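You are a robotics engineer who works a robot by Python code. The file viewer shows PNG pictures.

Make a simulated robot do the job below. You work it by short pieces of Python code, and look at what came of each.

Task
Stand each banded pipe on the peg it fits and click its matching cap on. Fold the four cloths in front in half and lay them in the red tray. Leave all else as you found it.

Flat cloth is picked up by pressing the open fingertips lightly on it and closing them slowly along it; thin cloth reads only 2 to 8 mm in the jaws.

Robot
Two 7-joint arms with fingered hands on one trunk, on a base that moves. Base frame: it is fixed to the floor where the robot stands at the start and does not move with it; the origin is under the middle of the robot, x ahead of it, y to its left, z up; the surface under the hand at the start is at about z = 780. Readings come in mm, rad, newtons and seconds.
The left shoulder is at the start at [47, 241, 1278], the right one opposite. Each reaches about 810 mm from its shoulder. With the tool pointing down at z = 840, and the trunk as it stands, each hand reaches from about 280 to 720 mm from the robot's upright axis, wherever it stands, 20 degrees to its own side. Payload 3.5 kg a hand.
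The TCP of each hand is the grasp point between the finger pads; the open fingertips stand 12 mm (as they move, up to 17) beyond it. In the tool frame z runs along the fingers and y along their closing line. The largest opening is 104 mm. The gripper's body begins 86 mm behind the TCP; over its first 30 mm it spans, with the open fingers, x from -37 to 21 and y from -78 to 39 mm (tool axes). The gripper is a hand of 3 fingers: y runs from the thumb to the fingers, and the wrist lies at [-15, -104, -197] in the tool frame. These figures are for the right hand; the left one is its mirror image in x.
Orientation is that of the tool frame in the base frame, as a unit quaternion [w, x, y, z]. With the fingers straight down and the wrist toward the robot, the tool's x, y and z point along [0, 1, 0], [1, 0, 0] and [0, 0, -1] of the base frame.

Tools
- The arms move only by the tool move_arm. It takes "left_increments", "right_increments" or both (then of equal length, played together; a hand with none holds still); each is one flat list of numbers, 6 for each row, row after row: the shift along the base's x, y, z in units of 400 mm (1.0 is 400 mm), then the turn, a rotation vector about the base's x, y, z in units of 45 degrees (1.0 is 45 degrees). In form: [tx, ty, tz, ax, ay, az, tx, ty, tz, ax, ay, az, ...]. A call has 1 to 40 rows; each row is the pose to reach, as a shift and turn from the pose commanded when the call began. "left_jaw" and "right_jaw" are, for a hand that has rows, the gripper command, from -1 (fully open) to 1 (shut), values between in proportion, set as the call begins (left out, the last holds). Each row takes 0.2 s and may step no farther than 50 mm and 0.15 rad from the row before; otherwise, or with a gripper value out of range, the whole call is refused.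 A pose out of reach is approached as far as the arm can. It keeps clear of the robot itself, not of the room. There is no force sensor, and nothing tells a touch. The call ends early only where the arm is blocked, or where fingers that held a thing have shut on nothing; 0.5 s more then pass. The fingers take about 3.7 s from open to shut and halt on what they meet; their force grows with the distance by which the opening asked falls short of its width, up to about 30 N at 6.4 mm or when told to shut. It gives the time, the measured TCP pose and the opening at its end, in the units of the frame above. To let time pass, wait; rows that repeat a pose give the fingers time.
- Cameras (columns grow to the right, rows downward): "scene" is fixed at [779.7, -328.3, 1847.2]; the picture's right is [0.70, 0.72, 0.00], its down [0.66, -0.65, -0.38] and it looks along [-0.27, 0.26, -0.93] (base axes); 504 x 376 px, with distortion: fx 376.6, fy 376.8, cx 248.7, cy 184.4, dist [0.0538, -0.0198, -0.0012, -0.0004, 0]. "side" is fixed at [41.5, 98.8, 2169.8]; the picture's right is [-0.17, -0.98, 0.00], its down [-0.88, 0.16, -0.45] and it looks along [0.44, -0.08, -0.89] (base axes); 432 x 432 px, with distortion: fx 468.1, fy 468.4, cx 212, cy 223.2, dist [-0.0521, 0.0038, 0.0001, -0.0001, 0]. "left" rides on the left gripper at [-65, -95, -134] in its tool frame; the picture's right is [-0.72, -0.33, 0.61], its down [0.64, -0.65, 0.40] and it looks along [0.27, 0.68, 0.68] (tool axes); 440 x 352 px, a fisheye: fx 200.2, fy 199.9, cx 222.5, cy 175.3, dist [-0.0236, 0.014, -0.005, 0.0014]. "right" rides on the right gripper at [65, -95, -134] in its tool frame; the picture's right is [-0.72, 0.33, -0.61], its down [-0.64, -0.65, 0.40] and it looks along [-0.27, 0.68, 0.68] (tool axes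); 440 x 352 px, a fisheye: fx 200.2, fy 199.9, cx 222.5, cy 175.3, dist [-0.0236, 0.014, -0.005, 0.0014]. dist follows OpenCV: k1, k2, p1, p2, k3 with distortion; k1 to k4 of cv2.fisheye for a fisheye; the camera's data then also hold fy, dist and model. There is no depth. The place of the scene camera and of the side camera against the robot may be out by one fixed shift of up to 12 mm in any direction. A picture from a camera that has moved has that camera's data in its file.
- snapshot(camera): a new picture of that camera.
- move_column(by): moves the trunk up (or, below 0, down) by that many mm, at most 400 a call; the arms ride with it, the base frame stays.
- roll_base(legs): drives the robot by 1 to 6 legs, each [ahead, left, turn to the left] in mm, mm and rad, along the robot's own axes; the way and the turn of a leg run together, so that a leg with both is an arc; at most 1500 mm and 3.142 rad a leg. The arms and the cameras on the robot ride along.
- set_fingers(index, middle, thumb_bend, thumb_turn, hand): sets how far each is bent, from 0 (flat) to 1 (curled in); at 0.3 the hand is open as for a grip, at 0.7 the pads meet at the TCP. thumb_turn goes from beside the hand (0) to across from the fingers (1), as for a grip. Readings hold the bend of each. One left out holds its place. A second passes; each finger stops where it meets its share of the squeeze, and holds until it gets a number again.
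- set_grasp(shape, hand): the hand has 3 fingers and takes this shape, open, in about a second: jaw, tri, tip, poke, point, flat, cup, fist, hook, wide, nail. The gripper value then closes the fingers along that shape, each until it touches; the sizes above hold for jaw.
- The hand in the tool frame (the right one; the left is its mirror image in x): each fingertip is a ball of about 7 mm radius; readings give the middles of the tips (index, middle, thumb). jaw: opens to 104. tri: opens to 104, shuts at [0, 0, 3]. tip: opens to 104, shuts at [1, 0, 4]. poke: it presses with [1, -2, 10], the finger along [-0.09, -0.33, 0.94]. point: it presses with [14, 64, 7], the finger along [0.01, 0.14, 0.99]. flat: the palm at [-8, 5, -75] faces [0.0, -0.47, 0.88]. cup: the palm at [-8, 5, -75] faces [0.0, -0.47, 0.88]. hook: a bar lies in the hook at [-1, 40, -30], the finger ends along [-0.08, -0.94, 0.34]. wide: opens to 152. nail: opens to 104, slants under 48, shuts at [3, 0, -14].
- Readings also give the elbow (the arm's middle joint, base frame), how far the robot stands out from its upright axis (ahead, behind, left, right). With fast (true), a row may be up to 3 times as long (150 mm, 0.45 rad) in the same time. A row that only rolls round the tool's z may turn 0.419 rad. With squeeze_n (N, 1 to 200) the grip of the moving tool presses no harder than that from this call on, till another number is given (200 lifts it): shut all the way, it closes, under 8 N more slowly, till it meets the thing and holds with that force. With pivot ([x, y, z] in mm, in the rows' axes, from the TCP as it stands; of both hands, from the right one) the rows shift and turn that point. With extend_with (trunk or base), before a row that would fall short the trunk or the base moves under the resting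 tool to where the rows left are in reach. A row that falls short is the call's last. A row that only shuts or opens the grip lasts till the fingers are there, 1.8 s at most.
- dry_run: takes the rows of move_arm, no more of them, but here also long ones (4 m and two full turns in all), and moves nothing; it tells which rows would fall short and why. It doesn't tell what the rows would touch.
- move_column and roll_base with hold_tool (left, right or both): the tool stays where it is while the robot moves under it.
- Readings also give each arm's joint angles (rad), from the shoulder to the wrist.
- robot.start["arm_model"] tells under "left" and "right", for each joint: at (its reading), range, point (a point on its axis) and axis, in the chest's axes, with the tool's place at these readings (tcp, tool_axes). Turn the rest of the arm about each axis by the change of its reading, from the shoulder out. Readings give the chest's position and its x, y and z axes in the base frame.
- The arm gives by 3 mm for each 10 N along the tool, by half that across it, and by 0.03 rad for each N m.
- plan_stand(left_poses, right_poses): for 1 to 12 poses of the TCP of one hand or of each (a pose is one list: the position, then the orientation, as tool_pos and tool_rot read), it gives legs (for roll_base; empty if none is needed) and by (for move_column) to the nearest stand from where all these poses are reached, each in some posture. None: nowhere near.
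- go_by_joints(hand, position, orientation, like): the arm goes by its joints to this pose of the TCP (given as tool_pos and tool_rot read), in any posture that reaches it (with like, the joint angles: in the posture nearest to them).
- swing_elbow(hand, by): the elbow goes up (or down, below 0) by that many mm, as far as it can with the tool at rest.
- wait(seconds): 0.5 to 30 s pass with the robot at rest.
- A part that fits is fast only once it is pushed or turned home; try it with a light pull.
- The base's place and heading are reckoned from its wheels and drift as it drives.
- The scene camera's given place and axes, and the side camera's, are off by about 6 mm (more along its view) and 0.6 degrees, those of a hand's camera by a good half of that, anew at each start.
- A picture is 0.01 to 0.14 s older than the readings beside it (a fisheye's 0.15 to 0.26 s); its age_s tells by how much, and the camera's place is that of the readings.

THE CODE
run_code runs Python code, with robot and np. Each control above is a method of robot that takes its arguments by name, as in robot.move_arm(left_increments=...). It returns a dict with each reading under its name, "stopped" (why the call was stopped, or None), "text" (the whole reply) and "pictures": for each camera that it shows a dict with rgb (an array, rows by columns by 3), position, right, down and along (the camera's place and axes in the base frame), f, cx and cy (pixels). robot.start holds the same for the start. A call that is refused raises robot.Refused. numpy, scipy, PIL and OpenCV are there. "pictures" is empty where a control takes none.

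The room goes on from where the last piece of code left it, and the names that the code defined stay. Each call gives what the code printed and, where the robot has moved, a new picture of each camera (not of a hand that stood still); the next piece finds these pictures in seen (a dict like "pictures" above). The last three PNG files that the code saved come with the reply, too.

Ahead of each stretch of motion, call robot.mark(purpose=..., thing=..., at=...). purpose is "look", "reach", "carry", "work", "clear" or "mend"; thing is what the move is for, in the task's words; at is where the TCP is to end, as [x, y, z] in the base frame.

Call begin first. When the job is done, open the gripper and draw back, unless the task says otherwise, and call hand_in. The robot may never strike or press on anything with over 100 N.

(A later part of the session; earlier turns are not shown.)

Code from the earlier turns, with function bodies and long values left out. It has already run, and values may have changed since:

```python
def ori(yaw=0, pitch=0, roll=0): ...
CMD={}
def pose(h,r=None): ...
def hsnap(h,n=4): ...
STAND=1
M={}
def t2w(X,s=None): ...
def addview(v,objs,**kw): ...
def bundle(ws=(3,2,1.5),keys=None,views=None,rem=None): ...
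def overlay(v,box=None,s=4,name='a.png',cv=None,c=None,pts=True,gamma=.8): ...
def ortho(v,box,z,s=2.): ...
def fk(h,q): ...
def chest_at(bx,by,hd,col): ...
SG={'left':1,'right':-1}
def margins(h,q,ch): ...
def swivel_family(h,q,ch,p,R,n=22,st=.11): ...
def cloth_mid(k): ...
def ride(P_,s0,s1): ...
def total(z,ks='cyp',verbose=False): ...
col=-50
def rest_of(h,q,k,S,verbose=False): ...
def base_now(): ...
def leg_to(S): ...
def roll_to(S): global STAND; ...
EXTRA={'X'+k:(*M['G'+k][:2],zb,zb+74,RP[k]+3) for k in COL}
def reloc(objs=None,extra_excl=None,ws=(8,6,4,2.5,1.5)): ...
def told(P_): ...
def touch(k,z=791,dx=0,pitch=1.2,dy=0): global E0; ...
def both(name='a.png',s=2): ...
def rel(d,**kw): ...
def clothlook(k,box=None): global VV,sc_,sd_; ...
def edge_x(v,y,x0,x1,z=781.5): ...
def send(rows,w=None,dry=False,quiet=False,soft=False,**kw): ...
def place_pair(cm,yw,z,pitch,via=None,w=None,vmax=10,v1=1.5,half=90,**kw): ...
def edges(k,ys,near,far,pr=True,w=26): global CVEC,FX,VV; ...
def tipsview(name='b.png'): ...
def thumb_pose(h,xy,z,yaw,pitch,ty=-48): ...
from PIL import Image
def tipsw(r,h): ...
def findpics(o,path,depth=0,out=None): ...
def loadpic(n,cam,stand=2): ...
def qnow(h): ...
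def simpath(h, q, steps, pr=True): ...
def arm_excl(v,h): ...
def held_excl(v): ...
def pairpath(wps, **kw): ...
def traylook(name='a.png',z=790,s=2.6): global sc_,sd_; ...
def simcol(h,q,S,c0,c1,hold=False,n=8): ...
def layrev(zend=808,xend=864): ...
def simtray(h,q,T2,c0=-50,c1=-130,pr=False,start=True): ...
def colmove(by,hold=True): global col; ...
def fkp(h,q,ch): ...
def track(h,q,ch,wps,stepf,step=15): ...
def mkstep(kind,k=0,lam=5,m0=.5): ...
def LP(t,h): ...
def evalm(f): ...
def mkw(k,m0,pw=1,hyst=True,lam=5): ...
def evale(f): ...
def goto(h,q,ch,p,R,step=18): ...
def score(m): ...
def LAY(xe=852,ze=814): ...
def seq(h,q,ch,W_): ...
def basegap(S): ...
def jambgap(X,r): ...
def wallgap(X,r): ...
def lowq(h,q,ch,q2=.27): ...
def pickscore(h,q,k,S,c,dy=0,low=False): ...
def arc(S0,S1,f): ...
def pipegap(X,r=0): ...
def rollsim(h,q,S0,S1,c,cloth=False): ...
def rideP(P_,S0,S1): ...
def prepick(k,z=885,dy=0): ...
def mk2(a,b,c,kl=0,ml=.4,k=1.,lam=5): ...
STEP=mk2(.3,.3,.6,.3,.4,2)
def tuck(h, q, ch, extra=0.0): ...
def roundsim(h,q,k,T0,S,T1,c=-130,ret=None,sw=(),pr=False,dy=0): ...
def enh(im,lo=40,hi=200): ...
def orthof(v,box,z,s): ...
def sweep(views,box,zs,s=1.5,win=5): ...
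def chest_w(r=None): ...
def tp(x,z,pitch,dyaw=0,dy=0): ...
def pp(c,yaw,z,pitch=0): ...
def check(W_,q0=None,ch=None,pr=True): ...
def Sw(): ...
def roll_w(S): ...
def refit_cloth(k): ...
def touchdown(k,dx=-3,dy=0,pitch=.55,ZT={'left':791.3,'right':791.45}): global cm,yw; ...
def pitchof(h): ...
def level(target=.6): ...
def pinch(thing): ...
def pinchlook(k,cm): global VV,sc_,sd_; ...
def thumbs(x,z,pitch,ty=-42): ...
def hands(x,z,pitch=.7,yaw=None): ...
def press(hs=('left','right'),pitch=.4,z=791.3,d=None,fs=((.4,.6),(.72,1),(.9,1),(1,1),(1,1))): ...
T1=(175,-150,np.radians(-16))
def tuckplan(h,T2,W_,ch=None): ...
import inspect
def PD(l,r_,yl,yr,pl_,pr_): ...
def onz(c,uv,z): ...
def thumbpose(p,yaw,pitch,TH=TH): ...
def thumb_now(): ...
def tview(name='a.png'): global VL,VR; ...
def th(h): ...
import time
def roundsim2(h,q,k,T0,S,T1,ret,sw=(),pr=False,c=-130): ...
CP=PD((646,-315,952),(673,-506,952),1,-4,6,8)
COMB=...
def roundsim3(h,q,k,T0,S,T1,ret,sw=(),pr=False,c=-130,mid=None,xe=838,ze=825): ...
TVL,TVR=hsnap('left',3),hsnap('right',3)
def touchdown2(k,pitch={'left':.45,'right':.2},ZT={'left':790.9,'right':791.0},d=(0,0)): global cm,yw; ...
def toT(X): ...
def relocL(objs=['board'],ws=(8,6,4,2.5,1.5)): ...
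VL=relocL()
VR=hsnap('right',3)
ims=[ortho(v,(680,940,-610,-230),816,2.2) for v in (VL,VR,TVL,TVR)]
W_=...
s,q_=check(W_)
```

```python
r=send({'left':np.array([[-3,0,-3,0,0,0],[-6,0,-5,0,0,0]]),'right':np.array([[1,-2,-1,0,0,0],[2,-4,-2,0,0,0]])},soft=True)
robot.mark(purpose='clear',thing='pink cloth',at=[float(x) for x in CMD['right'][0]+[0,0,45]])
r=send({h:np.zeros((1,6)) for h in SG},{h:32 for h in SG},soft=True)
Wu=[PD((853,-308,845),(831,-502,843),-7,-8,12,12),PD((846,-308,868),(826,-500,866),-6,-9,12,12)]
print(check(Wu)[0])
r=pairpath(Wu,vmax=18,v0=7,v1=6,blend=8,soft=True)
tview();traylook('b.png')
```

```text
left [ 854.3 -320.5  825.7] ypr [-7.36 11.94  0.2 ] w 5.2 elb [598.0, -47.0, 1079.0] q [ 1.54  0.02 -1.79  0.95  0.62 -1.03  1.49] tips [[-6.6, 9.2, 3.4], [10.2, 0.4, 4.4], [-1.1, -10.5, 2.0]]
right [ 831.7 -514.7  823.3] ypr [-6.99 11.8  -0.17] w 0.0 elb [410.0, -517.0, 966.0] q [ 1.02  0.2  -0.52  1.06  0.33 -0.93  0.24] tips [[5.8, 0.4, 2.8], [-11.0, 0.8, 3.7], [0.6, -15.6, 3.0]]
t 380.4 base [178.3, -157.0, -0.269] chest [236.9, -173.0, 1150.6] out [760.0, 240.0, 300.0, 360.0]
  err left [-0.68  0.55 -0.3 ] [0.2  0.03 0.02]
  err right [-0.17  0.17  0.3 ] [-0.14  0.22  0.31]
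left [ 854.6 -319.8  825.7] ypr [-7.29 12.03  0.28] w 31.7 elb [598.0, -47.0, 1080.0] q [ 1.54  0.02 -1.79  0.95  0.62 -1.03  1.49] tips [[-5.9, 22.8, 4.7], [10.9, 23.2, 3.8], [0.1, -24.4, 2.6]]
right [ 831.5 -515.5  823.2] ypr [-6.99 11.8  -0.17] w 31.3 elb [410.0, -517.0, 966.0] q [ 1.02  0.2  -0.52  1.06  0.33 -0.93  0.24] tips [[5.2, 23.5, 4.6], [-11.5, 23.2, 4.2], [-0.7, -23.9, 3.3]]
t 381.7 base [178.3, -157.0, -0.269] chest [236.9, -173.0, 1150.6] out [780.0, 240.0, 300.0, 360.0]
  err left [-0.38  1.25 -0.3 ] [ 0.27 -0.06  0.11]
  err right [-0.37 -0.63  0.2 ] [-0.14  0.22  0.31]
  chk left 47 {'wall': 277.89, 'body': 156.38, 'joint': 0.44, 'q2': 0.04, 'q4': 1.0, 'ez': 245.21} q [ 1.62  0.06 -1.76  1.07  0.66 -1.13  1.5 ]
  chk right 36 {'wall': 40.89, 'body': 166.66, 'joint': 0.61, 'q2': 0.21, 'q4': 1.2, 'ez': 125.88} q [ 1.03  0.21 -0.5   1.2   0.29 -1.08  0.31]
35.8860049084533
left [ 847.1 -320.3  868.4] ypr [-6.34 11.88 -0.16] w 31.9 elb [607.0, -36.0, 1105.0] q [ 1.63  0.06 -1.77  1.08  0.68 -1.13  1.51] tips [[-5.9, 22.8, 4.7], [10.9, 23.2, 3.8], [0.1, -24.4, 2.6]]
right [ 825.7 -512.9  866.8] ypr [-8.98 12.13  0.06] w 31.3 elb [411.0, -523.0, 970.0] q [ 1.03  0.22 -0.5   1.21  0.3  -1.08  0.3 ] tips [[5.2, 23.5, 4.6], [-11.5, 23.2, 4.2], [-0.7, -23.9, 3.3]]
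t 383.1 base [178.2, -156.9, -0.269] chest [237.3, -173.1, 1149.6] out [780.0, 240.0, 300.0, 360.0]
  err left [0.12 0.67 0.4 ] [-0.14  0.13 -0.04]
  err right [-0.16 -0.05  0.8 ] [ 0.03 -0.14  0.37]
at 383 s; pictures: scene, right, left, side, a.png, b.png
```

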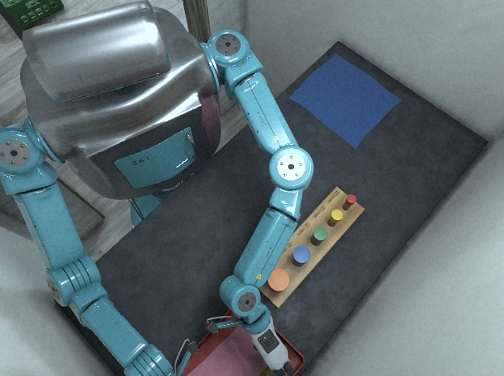

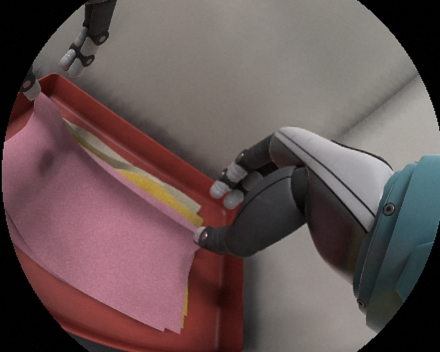

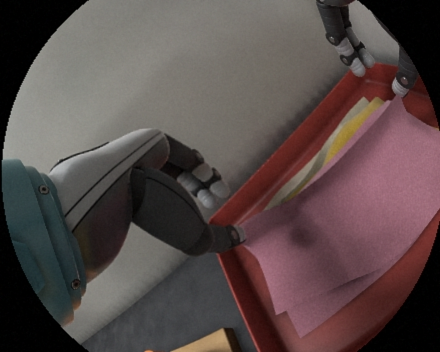

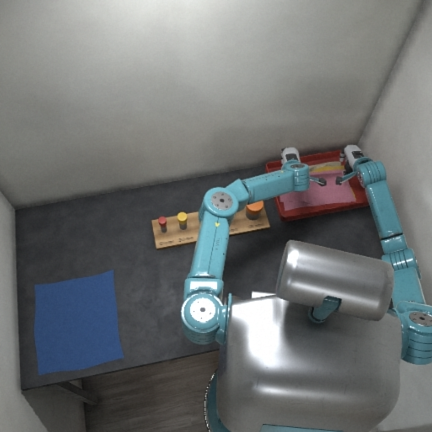

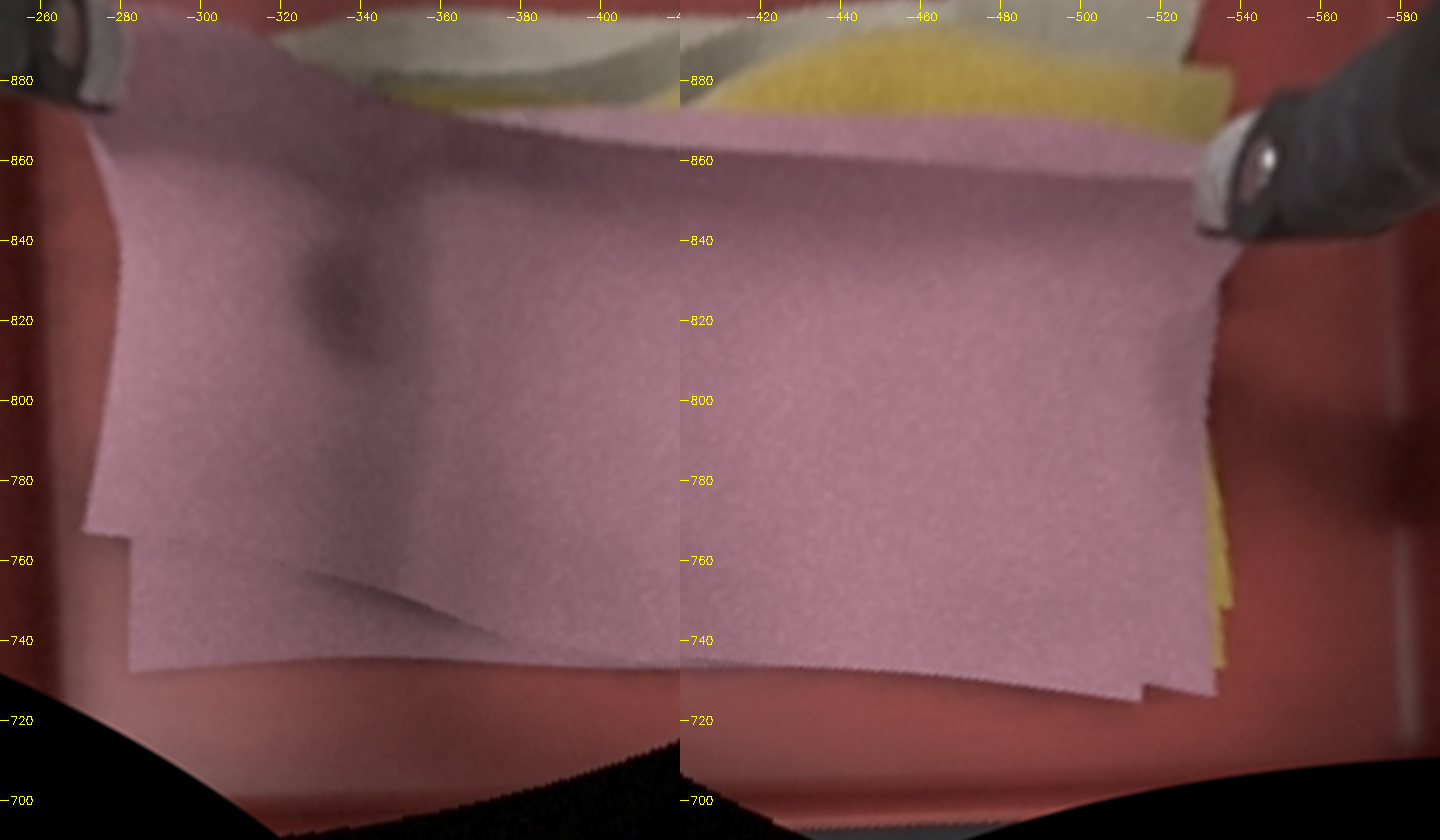

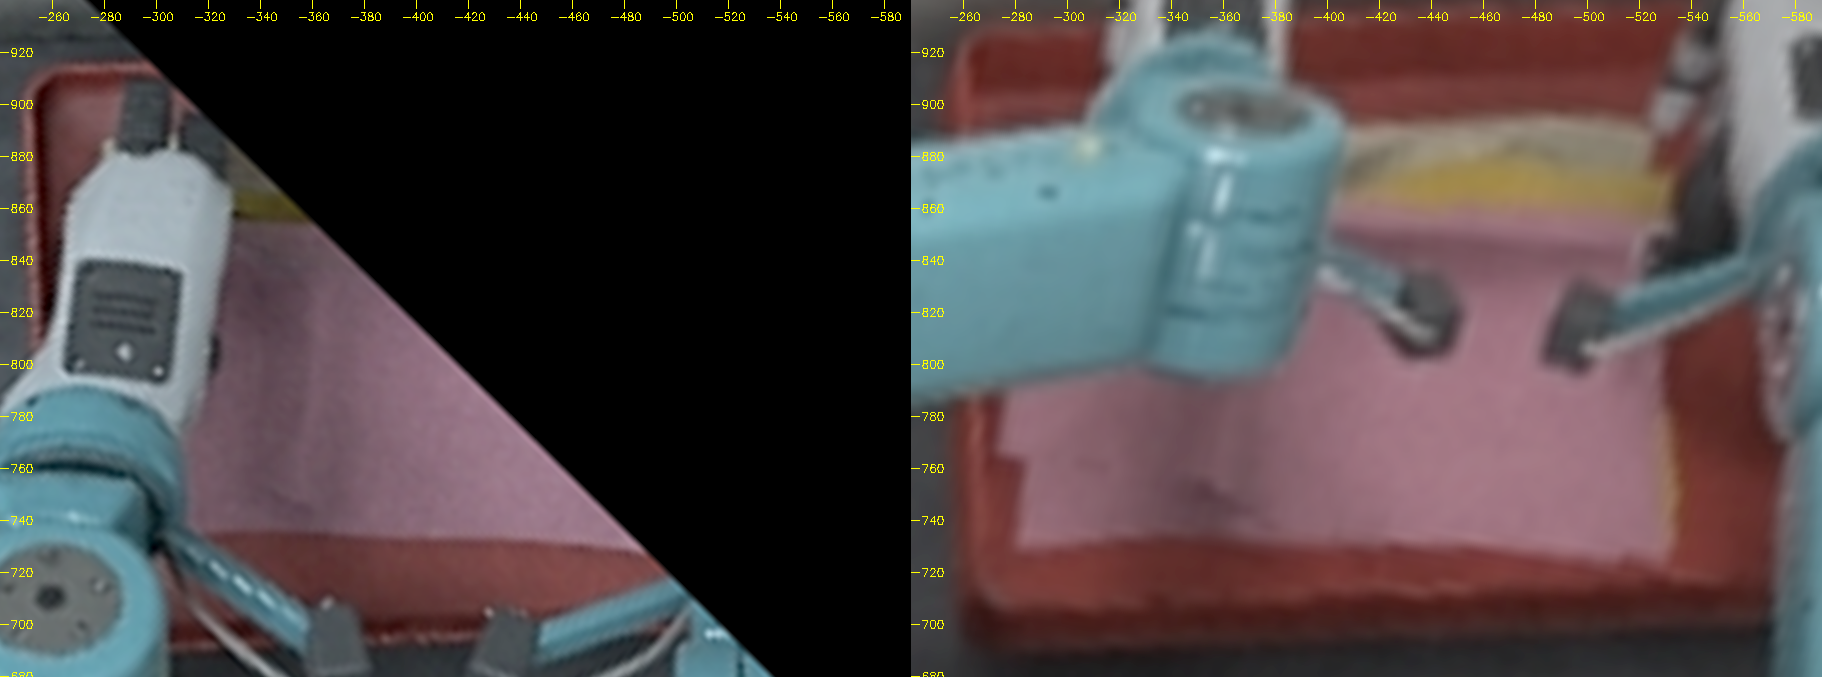

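```python
ims=[ortho(v,(680,940,-590,-240),z,2.3) for z in(810,830) for v in (VL,VR)]
Image.fromarray(np.vstack([np.hstack(ims[:2]),np.hstack(ims[2:])])).save('a.png')
```

```text
at 383 s; pictures: a.png
```

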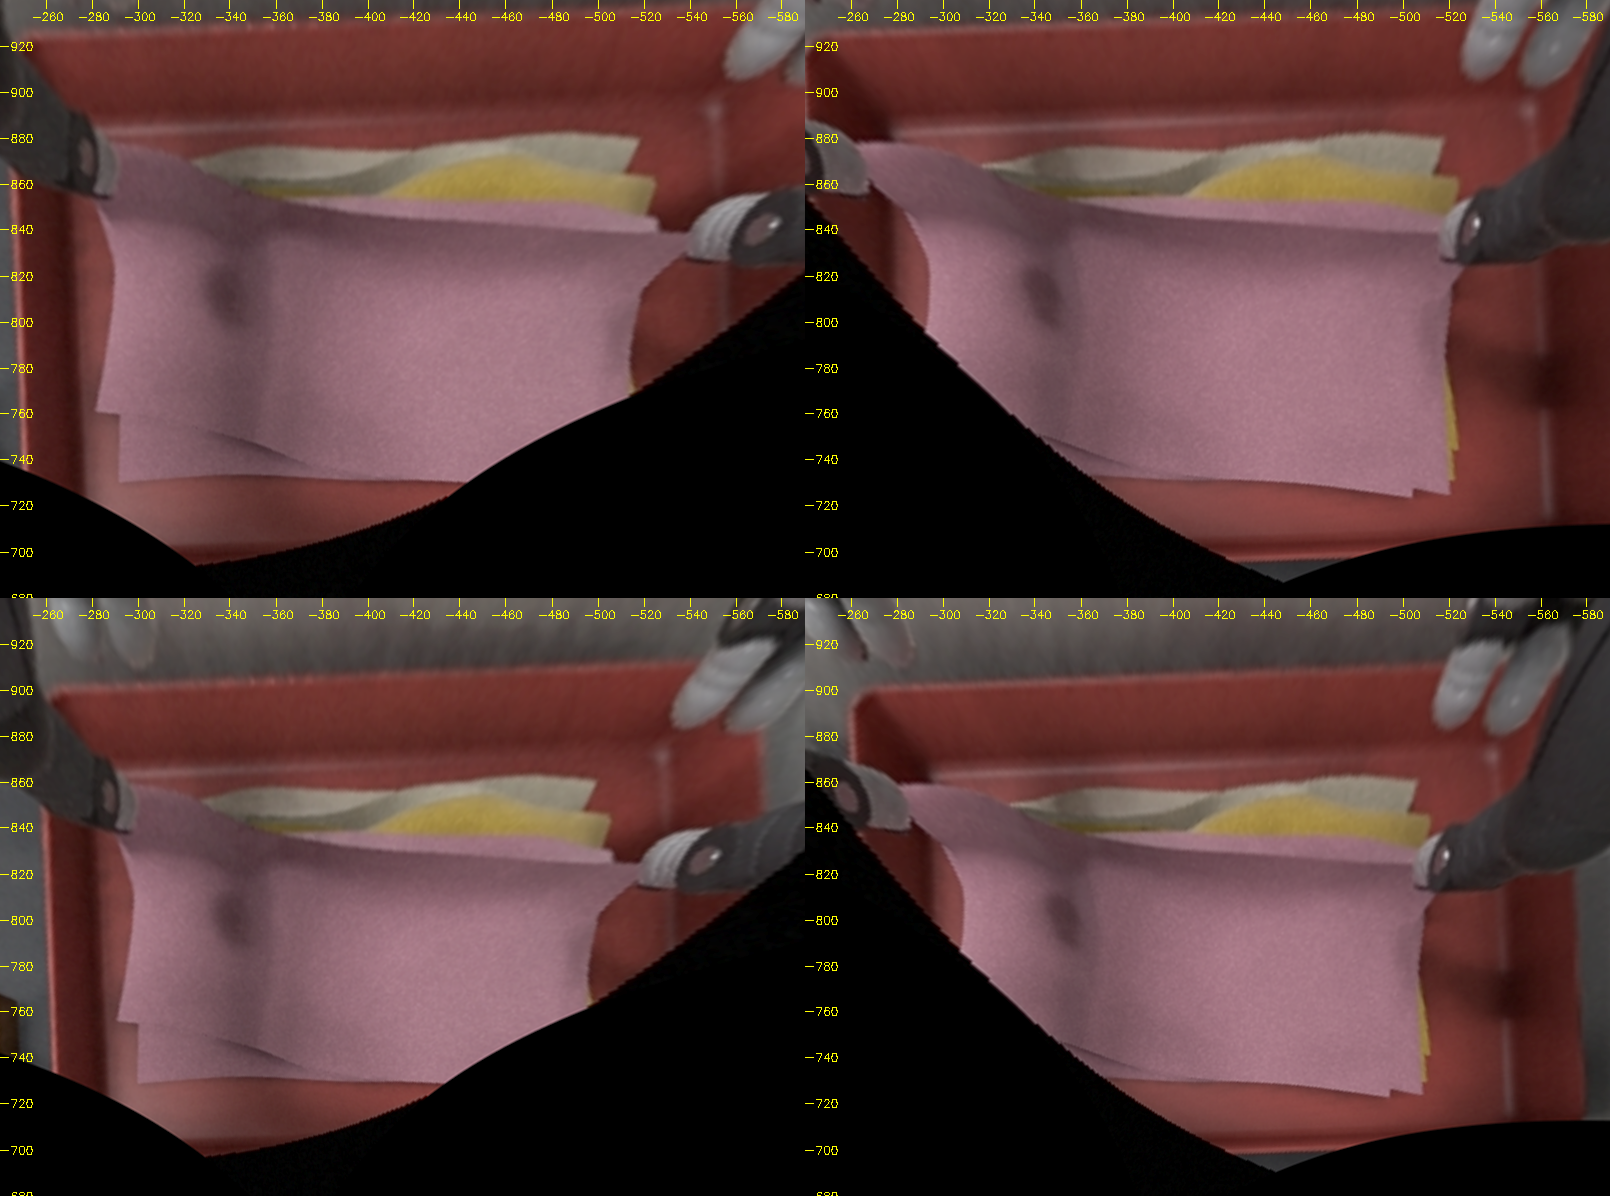

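```python
def bp(z,pitch,toe,dx=0,hl=90,hr=94,dy=0):
    cc,yy=cloth_mid('b');d=np.array([-np.sin(np.radians(yy)),np.cos(np.radians(yy))]);c=cc+[dx,dy]
    return {'left':(np.r_[c+hl*d,z],ori(yy+toe[0],pitch)),'right':(np.r_[c-hr*d,z],ori(yy+toe[1],pitch))}
def roundsim4(h,q,T0,S,T1,ret,toe,sw=(),pr=False,c=-130):
    out=[]
    def st(nm,res):
        q,s,m=res;out.append((round(s),nm))
        if pr: print('  ',h[0],nm,round(s),{k:round(float(v),2) for k,v in m.items()},q[:4].round(2))
        if h[0]+':'+nm in sw:
            q2=tuck(h,q,ch)
            if pr: print('     swing',(ch[1]@(fk(h,q2)[2][3]-fk(h,q)[2][3])).round(0),q2[:4].round(2))
            q=q2
        return q
    ch=chest_at(*T0,c)
    for i,P_ in enumerate(ret): q=st('ret' if i==len(ret)-1 else 'ret0',goto(h,q,ch,*P_[h]))
    s_=rollsim(h,q,T0,S,c);ch=chest_at(*S,c);q=st('roll',(q,*s_))
    q=st('pre',goto(h,q,ch,*bp(835,1,toe,dy=-6)[h]))
    q=st('pick',goto(h,q,ch,*bp(792,0,toe)[h]))
    q=st('lift',goto(h,q,ch,*bp(860,2,toe,dy=-5)[h]))
    q=st('lift2',goto(h,q,ch,*ride(CP[h],T1,S)))
    s_=rollsim(h,q,S,T1,c,True);ch=chest_at(*T1,c);q=st('roll2',(q,*s_))
    for P_ in COMB+LAY(826,845)[3:]: q=st('lay',goto(h,q,ch,*P_[h]))
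    return min(out),q
T0=Sw();RET=[PD((800,-305,900),(800,-495,900),-5,-9,12,12),PD((740,-305,928),(755,-485,928),-4,-10,10,12)]
res=[];t0=time.time()
for sx in(-80,-50,-20,10):
  for sy in(20,60,100,140):
    for a in(20,26,32,38,44):
        S=(sx,sy,np.radians(a))
        if basegap(S)<30: continue
        oR=max((roundsim4('right',qnow('right'),T0,S,T1,RET,(0,t),sw=('r:lift2',))[0],t) for t in(0,8))
        if oR[0][0]<5: continue
        for toe in(0,10):
            for sw in((),('l:ret',)):
                oL=roundsim4('left',qnow('left'),T0,S,T1,RET,(toe,0),sw=sw)[0];res.append((min(oL[0],oR[0][0]),oL,oR,sx,sy,a,toe,sw))
res.sort(key=lambda x:-x[0]);print(time.time()-t0)
for x in res[:14]: print(x)
print()
for x in [x for x in res if not x[-1]][:6]: print(x)
```

```text
18.782243490219116
(-25, (-25, 'lift2'), ((11, 'ret'), 8), -80, 60, 26, 10, ())
(-28, (-28, 'lift2'), ((11, 'ret'), 8), -80, 60, 26, 0, ())
(-28, (-28, 'lift2'), ((11, 'ret'), 8), -80, 60, 26, 0, ('l:ret',))
(-30, (-30, 'lift2'), ((11, 'ret'), 8), -80, 60, 26, 10, ('l:ret',))
(-61, (-61, 'lift'), ((11, 'ret'), 8), -80, 100, 20, 10, ('l:ret',))
(-66, (-66, 'lift'), ((11, 'ret'), 8), -80, 100, 20, 0, ('l:ret',))
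(-74, (-74, 'lift'), ((11, 'ret'), 8), -80, 100, 20, 10, ())
(-77, (-77, 'lift'), ((11, 'ret'), 8), -80, 100, 20, 0, ())
(-77, (-77, 'lift'), ((9, 'roll2'), 8), -50, 100, 20, 10, ('l:ret',))
(-82, (-82, 'lift'), ((9, 'roll2'), 8), -50, 100, 20, 0, ('l:ret',))
(-89, (-89, 'lift'), ((9, 'roll2'), 8), -50, 100, 20, 10, ())
(-92, (-92, 'lift'), ((9, 'roll2'), 8), -50, 100, 20, 0, ())

(-25, (-25, 'lift2'), ((11, 'ret'), 8), -80, 60, 26, 10, ())
(-28, (-28, 'lift2'), ((11, 'ret'), 8), -80, 60, 26, 0, ())
(-74, (-74, 'lift'), ((11, 'ret'), 8), -80, 100, 20, 10, ())
(-77, (-77, 'lift'), ((11, 'ret'), 8), -80, 100, 20, 0, ())
(-89, (-89, 'lift'), ((9, 'roll2'), 8), -50, 100, 20, 10, ())
(-92, (-92, 'lift'), ((9, 'roll2'), 8), -50, 100, 20, 0, ())
at 383 s; pictures: none, as the robot has not moved
```

```python
print(qnow('right'),qnow('left'))
for S in[(-50,40,np.radians(32)),(-80,60,np.radians(26))]:
    print(S)
    print(roundsim4('right',qnow('right'),T0,S,T1,RET,(0,8),sw=('r:lift2',),pr=True)[0])
    print(roundsim4('left',qnow('left'),T0,S,T1,RET,(10,0),sw=('l:ret',),pr=True)[0])
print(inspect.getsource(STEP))
```

```text
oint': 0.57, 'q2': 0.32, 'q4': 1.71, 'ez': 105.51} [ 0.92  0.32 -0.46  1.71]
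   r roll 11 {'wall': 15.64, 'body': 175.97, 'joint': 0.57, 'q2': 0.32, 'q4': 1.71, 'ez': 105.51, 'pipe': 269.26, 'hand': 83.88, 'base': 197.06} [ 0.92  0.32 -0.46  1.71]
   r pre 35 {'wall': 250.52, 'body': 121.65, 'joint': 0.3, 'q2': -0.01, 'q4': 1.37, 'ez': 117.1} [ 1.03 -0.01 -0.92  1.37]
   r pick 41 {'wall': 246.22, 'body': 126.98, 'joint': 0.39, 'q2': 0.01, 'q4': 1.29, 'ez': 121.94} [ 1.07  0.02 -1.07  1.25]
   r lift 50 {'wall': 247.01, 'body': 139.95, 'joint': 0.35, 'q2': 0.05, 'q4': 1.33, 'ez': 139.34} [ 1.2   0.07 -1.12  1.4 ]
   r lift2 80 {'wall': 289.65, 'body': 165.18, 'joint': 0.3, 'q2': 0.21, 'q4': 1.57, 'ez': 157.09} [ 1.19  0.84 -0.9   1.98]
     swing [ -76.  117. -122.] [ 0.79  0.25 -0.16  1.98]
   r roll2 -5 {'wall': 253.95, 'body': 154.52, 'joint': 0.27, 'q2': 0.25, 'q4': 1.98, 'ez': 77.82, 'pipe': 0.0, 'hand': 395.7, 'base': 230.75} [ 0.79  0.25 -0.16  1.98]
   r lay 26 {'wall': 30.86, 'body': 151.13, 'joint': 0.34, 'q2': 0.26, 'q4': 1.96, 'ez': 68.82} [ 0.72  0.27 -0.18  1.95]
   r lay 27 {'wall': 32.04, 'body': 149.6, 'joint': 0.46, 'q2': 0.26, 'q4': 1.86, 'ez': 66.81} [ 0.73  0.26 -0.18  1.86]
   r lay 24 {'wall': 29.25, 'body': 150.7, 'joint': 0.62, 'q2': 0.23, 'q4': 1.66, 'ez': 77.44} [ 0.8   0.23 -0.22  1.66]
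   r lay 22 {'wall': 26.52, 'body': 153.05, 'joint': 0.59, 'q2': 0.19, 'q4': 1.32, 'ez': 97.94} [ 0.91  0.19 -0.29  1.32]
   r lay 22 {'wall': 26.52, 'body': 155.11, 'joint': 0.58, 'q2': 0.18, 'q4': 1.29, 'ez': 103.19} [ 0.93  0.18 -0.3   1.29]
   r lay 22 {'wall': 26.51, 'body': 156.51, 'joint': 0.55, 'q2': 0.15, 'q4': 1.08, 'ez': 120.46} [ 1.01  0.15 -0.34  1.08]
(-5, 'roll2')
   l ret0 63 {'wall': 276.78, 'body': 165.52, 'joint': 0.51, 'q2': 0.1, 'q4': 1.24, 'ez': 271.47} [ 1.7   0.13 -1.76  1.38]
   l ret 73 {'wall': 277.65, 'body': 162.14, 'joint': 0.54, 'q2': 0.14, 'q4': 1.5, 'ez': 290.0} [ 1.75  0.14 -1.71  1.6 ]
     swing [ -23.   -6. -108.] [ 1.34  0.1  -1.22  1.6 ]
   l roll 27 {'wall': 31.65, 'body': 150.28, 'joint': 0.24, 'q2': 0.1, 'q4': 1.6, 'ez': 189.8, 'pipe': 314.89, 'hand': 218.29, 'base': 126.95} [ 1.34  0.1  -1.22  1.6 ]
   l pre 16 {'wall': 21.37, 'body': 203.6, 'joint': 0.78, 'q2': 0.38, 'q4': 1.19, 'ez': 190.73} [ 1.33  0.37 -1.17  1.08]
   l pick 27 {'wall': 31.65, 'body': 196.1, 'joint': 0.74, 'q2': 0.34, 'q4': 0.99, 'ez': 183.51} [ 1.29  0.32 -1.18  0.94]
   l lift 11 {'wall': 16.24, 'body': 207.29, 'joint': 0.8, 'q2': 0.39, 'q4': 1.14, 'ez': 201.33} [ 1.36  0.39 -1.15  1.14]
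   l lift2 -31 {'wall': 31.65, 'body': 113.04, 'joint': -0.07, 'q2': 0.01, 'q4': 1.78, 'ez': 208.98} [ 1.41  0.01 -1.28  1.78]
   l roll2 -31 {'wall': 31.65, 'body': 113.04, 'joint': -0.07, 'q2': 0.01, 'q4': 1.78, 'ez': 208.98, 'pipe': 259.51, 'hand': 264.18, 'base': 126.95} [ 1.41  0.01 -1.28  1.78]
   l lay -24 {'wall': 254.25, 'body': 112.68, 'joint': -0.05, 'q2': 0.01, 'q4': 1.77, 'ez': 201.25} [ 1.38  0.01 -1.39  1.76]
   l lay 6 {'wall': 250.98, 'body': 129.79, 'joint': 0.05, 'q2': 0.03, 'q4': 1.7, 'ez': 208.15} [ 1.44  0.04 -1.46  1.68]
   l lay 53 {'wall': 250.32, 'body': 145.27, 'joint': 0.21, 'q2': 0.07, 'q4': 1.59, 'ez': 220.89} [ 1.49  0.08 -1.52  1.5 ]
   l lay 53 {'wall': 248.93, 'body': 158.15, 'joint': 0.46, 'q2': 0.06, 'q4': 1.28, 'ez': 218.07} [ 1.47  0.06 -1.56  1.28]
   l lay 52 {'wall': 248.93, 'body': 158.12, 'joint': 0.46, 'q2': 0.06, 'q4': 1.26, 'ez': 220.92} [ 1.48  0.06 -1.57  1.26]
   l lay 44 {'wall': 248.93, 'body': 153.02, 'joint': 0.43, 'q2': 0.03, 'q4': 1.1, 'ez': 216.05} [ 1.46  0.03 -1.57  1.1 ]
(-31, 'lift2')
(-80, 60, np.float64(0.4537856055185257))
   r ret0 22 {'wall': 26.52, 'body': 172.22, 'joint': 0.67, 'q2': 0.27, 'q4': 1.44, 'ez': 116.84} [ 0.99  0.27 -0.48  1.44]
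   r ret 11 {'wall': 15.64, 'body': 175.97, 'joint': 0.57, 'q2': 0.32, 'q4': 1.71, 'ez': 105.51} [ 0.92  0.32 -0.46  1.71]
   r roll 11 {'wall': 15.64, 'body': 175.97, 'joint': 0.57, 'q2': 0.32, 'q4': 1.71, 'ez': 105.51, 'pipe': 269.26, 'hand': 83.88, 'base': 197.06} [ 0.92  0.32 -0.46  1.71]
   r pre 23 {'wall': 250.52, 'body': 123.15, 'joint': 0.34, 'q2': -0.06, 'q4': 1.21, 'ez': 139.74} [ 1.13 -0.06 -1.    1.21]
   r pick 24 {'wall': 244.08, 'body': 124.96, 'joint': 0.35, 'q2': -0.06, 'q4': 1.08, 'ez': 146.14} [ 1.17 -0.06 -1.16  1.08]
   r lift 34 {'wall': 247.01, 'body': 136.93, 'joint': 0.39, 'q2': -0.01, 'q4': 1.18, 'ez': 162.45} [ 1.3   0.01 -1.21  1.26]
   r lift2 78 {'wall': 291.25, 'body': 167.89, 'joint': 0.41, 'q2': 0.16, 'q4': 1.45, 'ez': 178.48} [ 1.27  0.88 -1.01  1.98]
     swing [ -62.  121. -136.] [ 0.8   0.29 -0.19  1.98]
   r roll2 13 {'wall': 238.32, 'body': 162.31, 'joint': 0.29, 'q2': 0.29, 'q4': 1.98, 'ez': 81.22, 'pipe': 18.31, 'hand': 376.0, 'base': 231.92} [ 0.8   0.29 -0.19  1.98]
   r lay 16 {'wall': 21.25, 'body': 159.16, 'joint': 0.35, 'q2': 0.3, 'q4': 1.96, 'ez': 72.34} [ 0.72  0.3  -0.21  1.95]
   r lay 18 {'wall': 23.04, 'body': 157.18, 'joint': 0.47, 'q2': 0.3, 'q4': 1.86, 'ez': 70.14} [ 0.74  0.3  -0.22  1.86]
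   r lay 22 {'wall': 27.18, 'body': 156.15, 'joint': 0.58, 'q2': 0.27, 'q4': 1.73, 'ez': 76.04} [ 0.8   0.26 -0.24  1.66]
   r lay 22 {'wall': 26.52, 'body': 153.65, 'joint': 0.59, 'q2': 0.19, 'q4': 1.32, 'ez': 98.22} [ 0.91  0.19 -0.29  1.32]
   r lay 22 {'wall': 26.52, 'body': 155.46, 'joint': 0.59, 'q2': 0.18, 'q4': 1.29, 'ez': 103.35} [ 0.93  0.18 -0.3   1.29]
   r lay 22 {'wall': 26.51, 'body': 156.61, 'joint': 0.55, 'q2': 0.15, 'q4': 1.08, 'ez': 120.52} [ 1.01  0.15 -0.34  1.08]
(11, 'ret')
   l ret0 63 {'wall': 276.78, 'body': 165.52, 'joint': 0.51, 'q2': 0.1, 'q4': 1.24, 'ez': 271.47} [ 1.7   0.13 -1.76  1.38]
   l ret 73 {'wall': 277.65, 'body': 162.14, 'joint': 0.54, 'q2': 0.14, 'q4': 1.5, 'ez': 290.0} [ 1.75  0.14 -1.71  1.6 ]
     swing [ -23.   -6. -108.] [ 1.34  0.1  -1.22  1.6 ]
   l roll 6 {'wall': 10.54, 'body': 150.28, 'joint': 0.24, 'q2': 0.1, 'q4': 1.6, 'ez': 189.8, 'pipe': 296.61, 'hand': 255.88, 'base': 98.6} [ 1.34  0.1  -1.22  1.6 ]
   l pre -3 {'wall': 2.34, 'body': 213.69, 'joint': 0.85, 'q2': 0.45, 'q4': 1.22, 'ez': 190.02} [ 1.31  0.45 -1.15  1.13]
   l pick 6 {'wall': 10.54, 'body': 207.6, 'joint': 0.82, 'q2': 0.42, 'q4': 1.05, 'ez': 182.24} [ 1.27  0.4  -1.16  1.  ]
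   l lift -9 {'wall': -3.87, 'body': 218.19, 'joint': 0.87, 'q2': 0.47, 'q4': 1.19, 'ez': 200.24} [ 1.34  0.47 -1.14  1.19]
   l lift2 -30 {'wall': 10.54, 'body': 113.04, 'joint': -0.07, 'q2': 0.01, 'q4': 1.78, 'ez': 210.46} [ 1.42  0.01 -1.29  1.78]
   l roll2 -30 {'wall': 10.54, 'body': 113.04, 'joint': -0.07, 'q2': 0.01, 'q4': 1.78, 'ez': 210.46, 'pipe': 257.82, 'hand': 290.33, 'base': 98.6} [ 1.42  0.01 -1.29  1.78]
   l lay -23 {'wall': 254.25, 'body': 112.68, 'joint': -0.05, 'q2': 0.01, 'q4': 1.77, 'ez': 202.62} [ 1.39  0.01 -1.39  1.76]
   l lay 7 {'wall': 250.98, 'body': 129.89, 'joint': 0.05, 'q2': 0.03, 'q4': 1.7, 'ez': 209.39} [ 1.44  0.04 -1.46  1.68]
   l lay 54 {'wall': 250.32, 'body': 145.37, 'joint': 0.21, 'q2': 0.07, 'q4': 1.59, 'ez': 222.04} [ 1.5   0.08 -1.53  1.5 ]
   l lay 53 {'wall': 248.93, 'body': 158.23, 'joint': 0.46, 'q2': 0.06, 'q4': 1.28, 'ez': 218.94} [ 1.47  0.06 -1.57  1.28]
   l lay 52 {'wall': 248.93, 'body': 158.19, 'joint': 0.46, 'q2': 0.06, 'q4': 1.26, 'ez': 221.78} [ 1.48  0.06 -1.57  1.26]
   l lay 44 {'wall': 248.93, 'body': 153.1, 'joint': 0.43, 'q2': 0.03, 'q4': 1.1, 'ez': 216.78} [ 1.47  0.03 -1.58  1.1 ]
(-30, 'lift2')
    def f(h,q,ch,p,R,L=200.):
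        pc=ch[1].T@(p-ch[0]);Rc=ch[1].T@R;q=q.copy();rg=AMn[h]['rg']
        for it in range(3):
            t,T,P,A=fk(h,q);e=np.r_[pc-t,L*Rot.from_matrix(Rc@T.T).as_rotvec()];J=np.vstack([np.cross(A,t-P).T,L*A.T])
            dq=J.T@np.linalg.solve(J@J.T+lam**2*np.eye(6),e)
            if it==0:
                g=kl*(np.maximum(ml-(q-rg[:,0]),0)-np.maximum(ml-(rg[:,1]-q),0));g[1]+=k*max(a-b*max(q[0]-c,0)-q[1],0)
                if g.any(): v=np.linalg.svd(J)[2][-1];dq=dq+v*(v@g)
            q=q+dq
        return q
at 383 s; pictures: none, as the robot has not moved
```

```python
def swingby(h,q,ch,dz):
    p,R=fkp(h,q,ch);fam=swivel_family(h,q,ch,p,R.as_matrix(),n=14,st=.09);z0=(ch[1]@fk(h,q)[2][3])[2]
    return min(fam,key=lambda f:abs((ch[1]@fk(h,f)[2][3])[2]-z0-dz))
def roundsim5(h,q,T0,S,T1,ret,toe,CPb,COMBb,dzL=0,pr=False,c=-130,hl=86):
    out=[]
    def st(nm,res):
        q,s,m=res;out.append((round(s),nm))
        if pr: print('  ',h[0],nm,round(s),{k:round(float(v),2) for k,v in m.items()},q.round(2))
        return q
    ch=chest_at(*T0,c)
    for i,P_ in enumerate(ret): q=st('ret%d'%i,goto(h,q,ch,*P_[h]))
    if h=='left' and dzL: q=swingby(h,q,ch,dzL)
    s_=rollsim(h,q,T0,S,c);ch=chest_at(*S,c);q=st('roll',(q,*s_))
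    q=st('pre',goto(h,q,ch,*bp(830,1,toe,dy=-12,hl=hl)[h]))
    q=st('pick',goto(h,q,ch,*bp(792,0,toe,hl=hl)[h]))
    q=st('lift',goto(h,q,ch,*bp(860,2,toe,dy=-10,hl=hl)[h]))
    q=st('lift2',goto(h,q,ch,*ride(CPb[h],T1,S)))
    if h=='right':
        q2=tuck(h,q,ch)
        if pr: print('     swing',(ch[1]@(fk(h,q2)[2][3]-fk(h,q)[2][3])).round(0))
        q=q2
    s_=rollsim(h,q,S,T1,c,True);ch=chest_at(*T1,c);q=st('roll2',(q,*s_))
    for P_ in COMBb: q=st('lay',goto(h,q,ch,*P_[h]))
    return min(out),q
RET=[PD((805,-305,900),(805,-490,900),-5,-12,12,12),PD((750,-305,928),(765,-470,928),-6,-16,10,12)]
CPb=PD((668,-318,1005),(676,-498,1005),-6,-6,9,10)
COMBb=[PD((662,-318,925),(678,-498,925),-5,-5,8,8),PD((695,-318,903),(700,-499,903),-4,-3,8,9),PD((737,-318,888),(737,-499,888),-1,-1,9,10),PD((790,-318,864),(790,-499,864),0,0,11,11),PD((826,-318,846),(826,-499,846),0,0,12,12)]
res=[];t0=time.time()
for sx in(-80,-60,-40,-20):
  for sy in(0,20,40,60):
    for a in(26,30,34,38,42):
        S=(sx,sy,np.radians(a))
        oR=roundsim5('right',qnow('right'),T0,S,T1,RET,(0,8),CPb,COMBb)[0]
        if oR[0]<8: continue
        for toe in(10,):
            for dz in(0,-60,-110):
                oL=roundsim5('left',qnow('left'),T0,S,T1,RET,(toe,0),CPb,COMBb,dz)[0];res.append((min(oL[0],oR[0]),oL,oR,sx,sy,a,toe,dz))
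res.sort(key=lambda x:(-x[0],-x[1][0]));print(time.time()-t0,len(res))
for x in res[:14]: print(x)
print()
for x in [x for x in res if not x[-1]][:6]: print(x)
```

```text
7.191079616546631 9
(10, (20, 'lift2'), (10, 'roll2'), -80, 20, 30, 10, -60)
(10, (19, 'lift2'), (10, 'roll2'), -80, 20, 30, 10, 0)
(-9, (-9, 'lift2'), (10, 'roll2'), -80, 20, 30, 10, -110)
(-9, (-9, 'lift2'), (8, 'pick'), -60, 40, 26, 10, -110)
(-10, (-10, 'lift2'), (12, 'roll2'), -80, 60, 26, 10, -110)
(-17, (-17, 'lift2'), (8, 'pick'), -60, 40, 26, 10, -60)
(-18, (-18, 'lift2'), (8, 'pick'), -60, 40, 26, 10, 0)
(-23, (-23, 'lift2'), (12, 'roll2'), -80, 60, 26, 10, -60)
(-24, (-24, 'lift2'), (12, 'roll2'), -80, 60, 26, 10, 0)

(10, (19, 'lift2'), (10, 'roll2'), -80, 20, 30, 10, 0)
(-18, (-18, 'lift2'), (8, 'pick'), -60, 40, 26, 10, 0)
(-24, (-24, 'lift2'), (12, 'roll2'), -80, 60, 26, 10, 0)
at 383 s; pictures: none, as the robot has not moved
```

```python
S=(-80,20,np.radians(30))
print(roundsim5('right',qnow('right'),T0,S,T1,RET,(0,8),CPb,COMBb,pr=True)[0])
print(roundsim5('left',qnow('left'),T0,S,T1,RET,(10,0),CPb,COMBb,0,pr=True)[0])
for S in[(-80,20,34),(-60,20,32),(-60,0,34),(-80,0,32),(-50,20,34),(-60,0,30)]:
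    S_=(S[0],S[1],np.radians(S[2]));print(S,roundsim5('right',qnow('right'),T0,S_,T1,RET,(0,8),CPb,COMBb)[0],[roundsim5('left',qnow('left'),T0,S_,T1,RET,(10,0),CPb,COMBb,dz)[0] for dz in(0,-60)])
```

```text
r ret0 30 {'wall': 35.0, 'body': 167.29, 'joint': 0.63, 'q2': 0.23, 'q4': 1.42, 'ez': 117.75} [ 1.    0.23 -0.49  1.42  0.24 -1.27  0.4 ]
   r ret1 30 {'wall': 35.02, 'body': 164.81, 'joint': 0.59, 'q2': 0.24, 'q4': 1.59, 'ez': 109.22} [ 0.95  0.24 -0.5   1.67  0.16 -1.49  0.52]
   r roll 30 {'wall': 213.11, 'body': 163.41, 'joint': 0.52, 'q2': 0.24, 'q4': 1.67, 'ez': 106.21, 'pipe': 34.91, 'hand': 388.76, 'base': 212.7} [ 0.95  0.24 -0.5   1.67  0.16 -1.49  0.52]
   r pre 19 {'wall': 256.52, 'body': 123.03, 'joint': 0.33, 'q2': -0.07, 'q4': 1.12, 'ez': 144.97} [ 1.15 -0.07 -0.97  1.12  0.11 -1.55  1.21]
   r pick 13 {'wall': 244.08, 'body': 122.03, 'joint': 0.3, 'q2': -0.1, 'q4': 0.94, 'ez': 157.29} [ 1.2  -0.1  -1.14  0.94  0.24 -1.41  1.31]
   r lift 27 {'wall': 249.51, 'body': 135.34, 'joint': 0.36, 'q2': -0.04, 'q4': 1.07, 'ez': 171.31} [ 1.33  0.   -1.21  1.17  0.37 -1.57  1.36]
   r lift2 73 {'wall': 292.09, 'body': 167.09, 'joint': 0.41, 'q2': 0.14, 'q4': 1.38, 'ez': 187.81} [ 1.36  0.84 -0.96  2.    0.84 -1.4   0.82]
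     swing [ -63.  129. -130.]
   r roll2 10 {'wall': 248.84, 'body': 165.26, 'joint': 0.16, 'q2': 0.23, 'q4': 2.0, 'ez': 103.55, 'pipe': 14.84, 'hand': 387.56, 'base': 215.21} [ 0.92  0.23 -0.19  2.    0.35 -1.85  0.2 ]
   r lay 21 {'wall': 26.22, 'body': 160.85, 'joint': 0.24, 'q2': 0.26, 'q4': 2.0, 'ez': 88.44} [ 0.74  0.28 -0.23  1.96  0.34 -1.65  0.19]
   r lay 27 {'wall': 31.64, 'body': 150.19, 'joint': 0.49, 'q2': 0.27, 'q4': 1.86, 'ez': 67.71} [ 0.74  0.27 -0.24  1.86  0.35 -1.52  0.14]
   r lay 30 {'wall': 35.01, 'body': 149.66, 'joint': 0.58, 'q2': 0.25, 'q4': 1.74, 'ez': 72.99} [ 0.79  0.24 -0.27  1.68  0.36 -1.38  0.08]
   r lay 35 {'wall': 40.01, 'body': 150.48, 'joint': 0.61, 'q2': 0.21, 'q4': 1.54, 'ez': 84.8} [ 0.9   0.19 -0.33  1.38  0.37 -1.18  0.03]
   r lay 35 {'wall': 40.45, 'body': 154.93, 'joint': 0.55, 'q2': 0.15, 'q4': 1.14, 'ez': 115.56} [ 0.99  0.15 -0.38  1.14  0.39 -1.01  0.  ]
(10, 'roll2')
   l ret0 63 {'wall': 276.68, 'body': 165.17, 'joint': 0.5, 'q2': 0.1, 'q4': 1.23, 'ez': 271.31} [ 1.7   0.13 -1.76  1.36  0.69 -1.32  1.62]
   l ret1 74 {'wall': 279.73, 'body': 164.49, 'joint': 0.55, 'q2': 0.15, 'q4': 1.48, 'ez': 290.2} [ 1.75  0.16 -1.71  1.58  0.75 -1.48  1.68]
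   l roll 32 {'wall': 36.96, 'body': 157.51, 'joint': 0.53, 'q2': 0.16, 'q4': 1.58, 'ez': 298.79, 'pipe': 308.07, 'hand': 250.82, 'base': 137.16} [ 1.75  0.16 -1.71  1.58  0.75 -1.48  1.68]
   l pre 32 {'wall': 36.86, 'body': 207.4, 'joint': 0.78, 'q2': 0.38, 'q4': 1.19, 'ez': 266.91} [ 1.58  0.33 -1.71  0.87  1.35 -0.68  0.35]
   l pick 32 {'wall': 36.96, 'body': 192.91, 'joint': 0.69, 'q2': 0.28, 'q4': 0.74, 'ez': 232.94} [ 1.5   0.25 -1.67  0.66  1.45 -0.64  0.16]
   l lift 32 {'wall': 36.96, 'body': 199.15, 'joint': 0.73, 'q2': 0.32, 'q4': 0.83, 'ez': 245.78} [ 1.64  0.37 -1.71  0.95  1.35 -0.71  0.39]
   l lift2 19 {'wall': 24.31, 'body': 213.31, 'joint': 0.78, 'q2': 0.44, 'q4': 1.35, 'ez': 295.93} [ 1.97  0.11 -1.66  1.79  0.99 -1.68  1.83]
   l roll2 25 {'wall': 381.27, 'body': 117.92, 'joint': 0.33, 'q2': 0.11, 'q4': 1.79, 'ez': 363.89, 'pipe': 30.15, 'hand': 319.96, 'base': 203.85} [ 1.97  0.11 -1.66  1.79  0.99 -1.68  1.83]
   l lay 56 {'wall': 268.84, 'body': 123.43, 'joint': 0.39, 'q2': 0.07, 'q4': 1.79, 'ez': 324.81} [ 1.85  0.07 -1.8   1.79  0.88 -1.62  1.96]
   l lay 58 {'wall': 266.5, 'body': 136.24, 'joint': 0.45, 'q2': 0.08, 'q4': 1.71, 'ez': 316.31} [ 1.81  0.08 -1.84  1.68  0.84 -1.53  1.91]
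   l lay 55 {'wall': 257.11, 'body': 151.64, 'joint': 0.47, 'q2': 0.07, 'q4': 1.51, 'ez': 300.56} [ 1.77  0.07 -1.87  1.51  0.81 -1.46  1.87]
   l lay 47 {'wall': 252.97, 'body': 155.19, 'joint': 0.44, 'q2': 0.04, 'q4': 1.29, 'ez': 281.92} [ 1.72  0.04 -1.91  1.29  0.76 -1.32  1.79]
   l lay 37 {'wall': 251.7, 'body': 150.67, 'joint': 0.4, 'q2': -0.0, 'q4': 1.1, 'ez': 266.15} [ 1.67 -0.   -1.92  1.1   0.74 -1.2   1.72]
(19, 'lift2')
(-80, 20, 34) (3, 'roll2') [(-440, 'lay'), (-440, 'lay')]
(-60, 20, 32) (3, 'roll2') [(15, 'lift2'), (15, 'lift2')]
(-60, 0, 34) (3, 'roll2') [(17, 'pick'), (17, 'pick')]
(-80, 0, 32) (6, 'pick') [(-28, 'pick'), (-28, 'pick')]
(-50, 20, 34) (3, 'roll2') [(15, 'lift2'), (16, 'lift2')]
(-60, 0, 30) (-4, 'pick') [(25, 'roll2'), (25, 'roll2')]
at 383 s; pictures: none, as the robot has not moved
```

```python
CPb=PD((668,-318,1030),(676,-498,1030),-6,-6,11,14)
res=[];t0=time.time()
for sx in(-75,-65,-55,-45):
  for sy in(5,15,25,35):
    for a in(30,32,34,36):
        S=(sx,sy,np.radians(a))
        oR=roundsim5('right',qnow('right'),T0,S,T1,RET,(0,8),CPb,COMBb)[0]
        if oR[0]<12: continue
        oL=roundsim5('left',qnow('left'),T0,S,T1,RET,(10,0),CPb,COMBb,0)[0];res.append((min(oL[0],oR[0]),oL,oR,sx,sy,a))
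res.sort(key=lambda x:(-x[0],-x[1][0]));print(time.time()-t0,len(res))
for x in res[:16]: print(x)
```

```text
14.02412486076355 57
(26, (30, 'lift2'), (26, 'pick'), -55, 5, 34)
(25, (25, 'lift2'), (25, 'lay'), -45, 5, 34)
(22, (24, 'pick'), (22, 'pick'), -75, 15, 32)
(22, (22, 'lift2'), (25, 'lay'), -45, 15, 36)
(21, (21, 'lift2'), (26, 'lay'), -55, 15, 34)
(20, (20, 'lift2'), (22, 'pick'), -65, 15, 32)
(18, (18, 'lift2'), (25, 'lay'), -55, 25, 36)
(17, (30, 'lift2'), (17, 'lay'), -45, 5, 36)
(17, (24, 'pick'), (17, 'lay'), -65, 15, 34)
(17, (17, 'lift2'), (26, 'lay'), -75, 25, 32)
(17, (17, 'lift2'), (26, 'lay'), -65, 25, 34)
(16, (25, 'pick'), (16, 'lay'), -55, 15, 36)
(16, (16, 'lift2'), (23, 'lay'), -55, 15, 32)
(16, (16, 'lift2'), (21, 'lay'), -45, 15, 34)
(15, (25, 'lift2'), (15, 'pick'), -55, 5, 32)
(15, (20, 'lift2'), (15, 'pick'), -45, 5, 32)
at 383 s; pictures: none, as the robot has not moved
```

```python
for S in[(-55,8,34),(-60,16,36),(-50,0,32),(-55,14,35.5)]:
    S_=(S[0],S[1],np.radians(S[2]))
    print(S,roundsim5('right',qnow('right'),T0,S_,T1,RET,(0,8),CPb,COMBb)[0],roundsim5('left',qnow('left'),T0,S_,T1,RET,(10,0),CPb,COMBb,0,pr=S==(-60,16,36))[0])
SB=(-54,13,np.radians(35.3))
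robot.mark(purpose='reach',thing='blue cloth',at=[float(x) for x in told(bp(792,0,(10,8))['right'])[0]])
r=pairpath(RET,w={h:68 for h in SG},vmax=30,v0=12,v1=6,blend=20)
for h in SG:
    s,m=rollsim(h,qnow(h),Sw(),SB,col);print(h,round(s),{k:round(float(v),1) for k,v in m.items()})
TVL,TVR=hsnap('left',3),hsnap('right',3);TVL.update(cam='left',stand=STAND);TVR.update(cam='right',stand=STAND)
ims=[ortho(v,(680,940,-590,-240),z,2.3) for z in(810,830) for v in (TVL,TVR)]
Image.fromarray(np.vstack([np.hstack(ims[:2]),np.hstack(ims[2:])])).save('a.png')
```

```text
(-55, 8, 34) (19, 'lay') (27, 'lift2')
   l ret0 63 {'wall': 276.68, 'body': 165.17, 'joint': 0.5, 'q2': 0.1, 'q4': 1.23, 'ez': 271.31} [ 1.7   0.13 -1.76  1.36  0.69 -1.32  1.62]
   l ret1 74 {'wall': 279.73, 'body': 164.49, 'joint': 0.55, 'q2': 0.15, 'q4': 1.48, 'ez': 290.2} [ 1.75  0.16 -1.71  1.58  0.75 -1.48  1.68]
   l roll 35 {'wall': 392.44, 'body': 157.51, 'joint': 0.53, 'q2': 0.16, 'q4': 1.58, 'ez': 298.79, 'pipe': 39.62, 'hand': 417.9, 'base': 208.7} [ 1.75  0.16 -1.71  1.58  0.75 -1.48  1.68]
   l pre 39 {'wall': 43.95, 'body': 193.21, 'joint': 0.69, 'q2': 0.29, 'q4': 1.33, 'ez': 275.49} [ 1.57  0.19 -1.68  0.76  1.4  -0.69  0.24]
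   l pick 13 {'wall': 37.67, 'body': 161.2, 'joint': 0.45, 'q2': 0.08, 'q4': 0.48, 'ez': 219.53} [ 1.48  0.08 -1.61  0.48  1.51 -0.66 -0.01]
   l lift 38 {'wall': 43.23, 'body': 177.5, 'joint': 0.58, 'q2': 0.18, 'q4': 0.71, 'ez': 240.53} [ 1.62  0.24 -1.68  0.85  1.39 -0.72  0.29]
   l lift2 27 {'wall': 32.15, 'body': 192.04, 'joint': 0.75, 'q2': 0.34, 'q4': 1.47, 'ez': 314.11} [ 2.03  0.11 -1.65  1.8   1.02 -1.69  1.83]
   l roll2 34 {'wall': 388.42, 'body': 114.22, 'joint': 0.32, 'q2': 0.11, 'q4': 1.8, 'ez': 382.41, 'pipe': 39.25, 'hand': 329.61, 'base': 207.1} [ 2.03  0.11 -1.65  1.8   1.02 -1.69  1.83]
   l lay 55 {'wall': 268.84, 'body': 122.65, 'joint': 0.41, 'q2': 0.07, 'q4': 1.79, 'ez': 330.61} [ 1.87  0.07 -1.82  1.79  0.9  -1.6   1.97]
   l lay 57 {'wall': 266.5, 'body': 135.6, 'joint': 0.46, 'q2': 0.08, 'q4': 1.71, 'ez': 321.65} [ 1.83  0.08 -1.86  1.68  0.86 -1.51  1.93]
   l lay 53 {'wall': 257.11, 'body': 150.74, 'joint': 0.46, 'q2': 0.06, 'q4': 1.51, 'ez': 305.19} [ 1.79  0.06 -1.89  1.51  0.83 -1.44  1.88]
   l lay 46 {'wall': 252.97, 'body': 154.1, 'joint': 0.43, 'q2': 0.03, 'q4': 1.29, 'ez': 285.74} [ 1.73  0.03 -1.93  1.29  0.78 -1.31  1.81]
   l lay 36 {'wall': 251.7, 'body': 149.89, 'joint': 0.4, 'q2': -0.01, 'q4': 1.1, 'ez': 269.27} [ 1.68 -0.01 -1.95  1.1   0.76 -1.19  1.74]
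(-60, 16, 36) (19, 'lay') (13, 'pick')
(-50, 0, 32) (11, 'pick') (27, 'lift2')
(-55, 14, 35.5) (24, 'lay') (26, 'lift2')
left [ 750.7 -315.9  928. ] ypr [-6.42 10.08 -0.08] w 67.9 elb [617.0, -8.0, 1142.0] q [ 1.75  0.16 -1.71  1.57  0.74 -1.47  1.67] tips [[-5.5, 40.6, 4.2], [10.9, 41.0, 4.5], [0.2, -42.2, 2.0]]
right [ 765.3 -483.   928. ] ypr [-16.16  12.01  -0.26] w 68.6 elb [395.0, -525.0, 953.0] q [ 0.96  0.23 -0.49  1.65  0.16 -1.48  0.5 ] tips [[6.3, 40.6, 4.3], [-11.5, 40.4, 3.9], [0.4, -42.1, 3.3]]
t 385.0 base [178.3, -157.0, -0.269] chest [237.2, -173.1, 1149.7] out [720.0, 240.0, 320.0, 360.0]
  err left [-0.3   1.51  0.  ] [-0.09 -0.07 -0.1 ]
  err right [ 0.27 -0.51  0.  ] [-0.25  0.06  0.12]
left 33 {'wall': 394.0, 'body': 159.0, 'joint': 0.5, 'q2': 0.2, 'q4': 1.6, 'ez': 296.8, 'pipe': 37.7, 'hand': 415.7, 'base': 208.2}
right 30 {'wall': 224.6, 'body': 162.8, 'joint': 0.5, 'q2': 0.2, 'q4': 1.6, 'ez': 108.2, 'pipe': 35.4, 'hand': 410.0, 'base': 216.7}
at 385 s; pictures: scene, right, left, side, a.png
```

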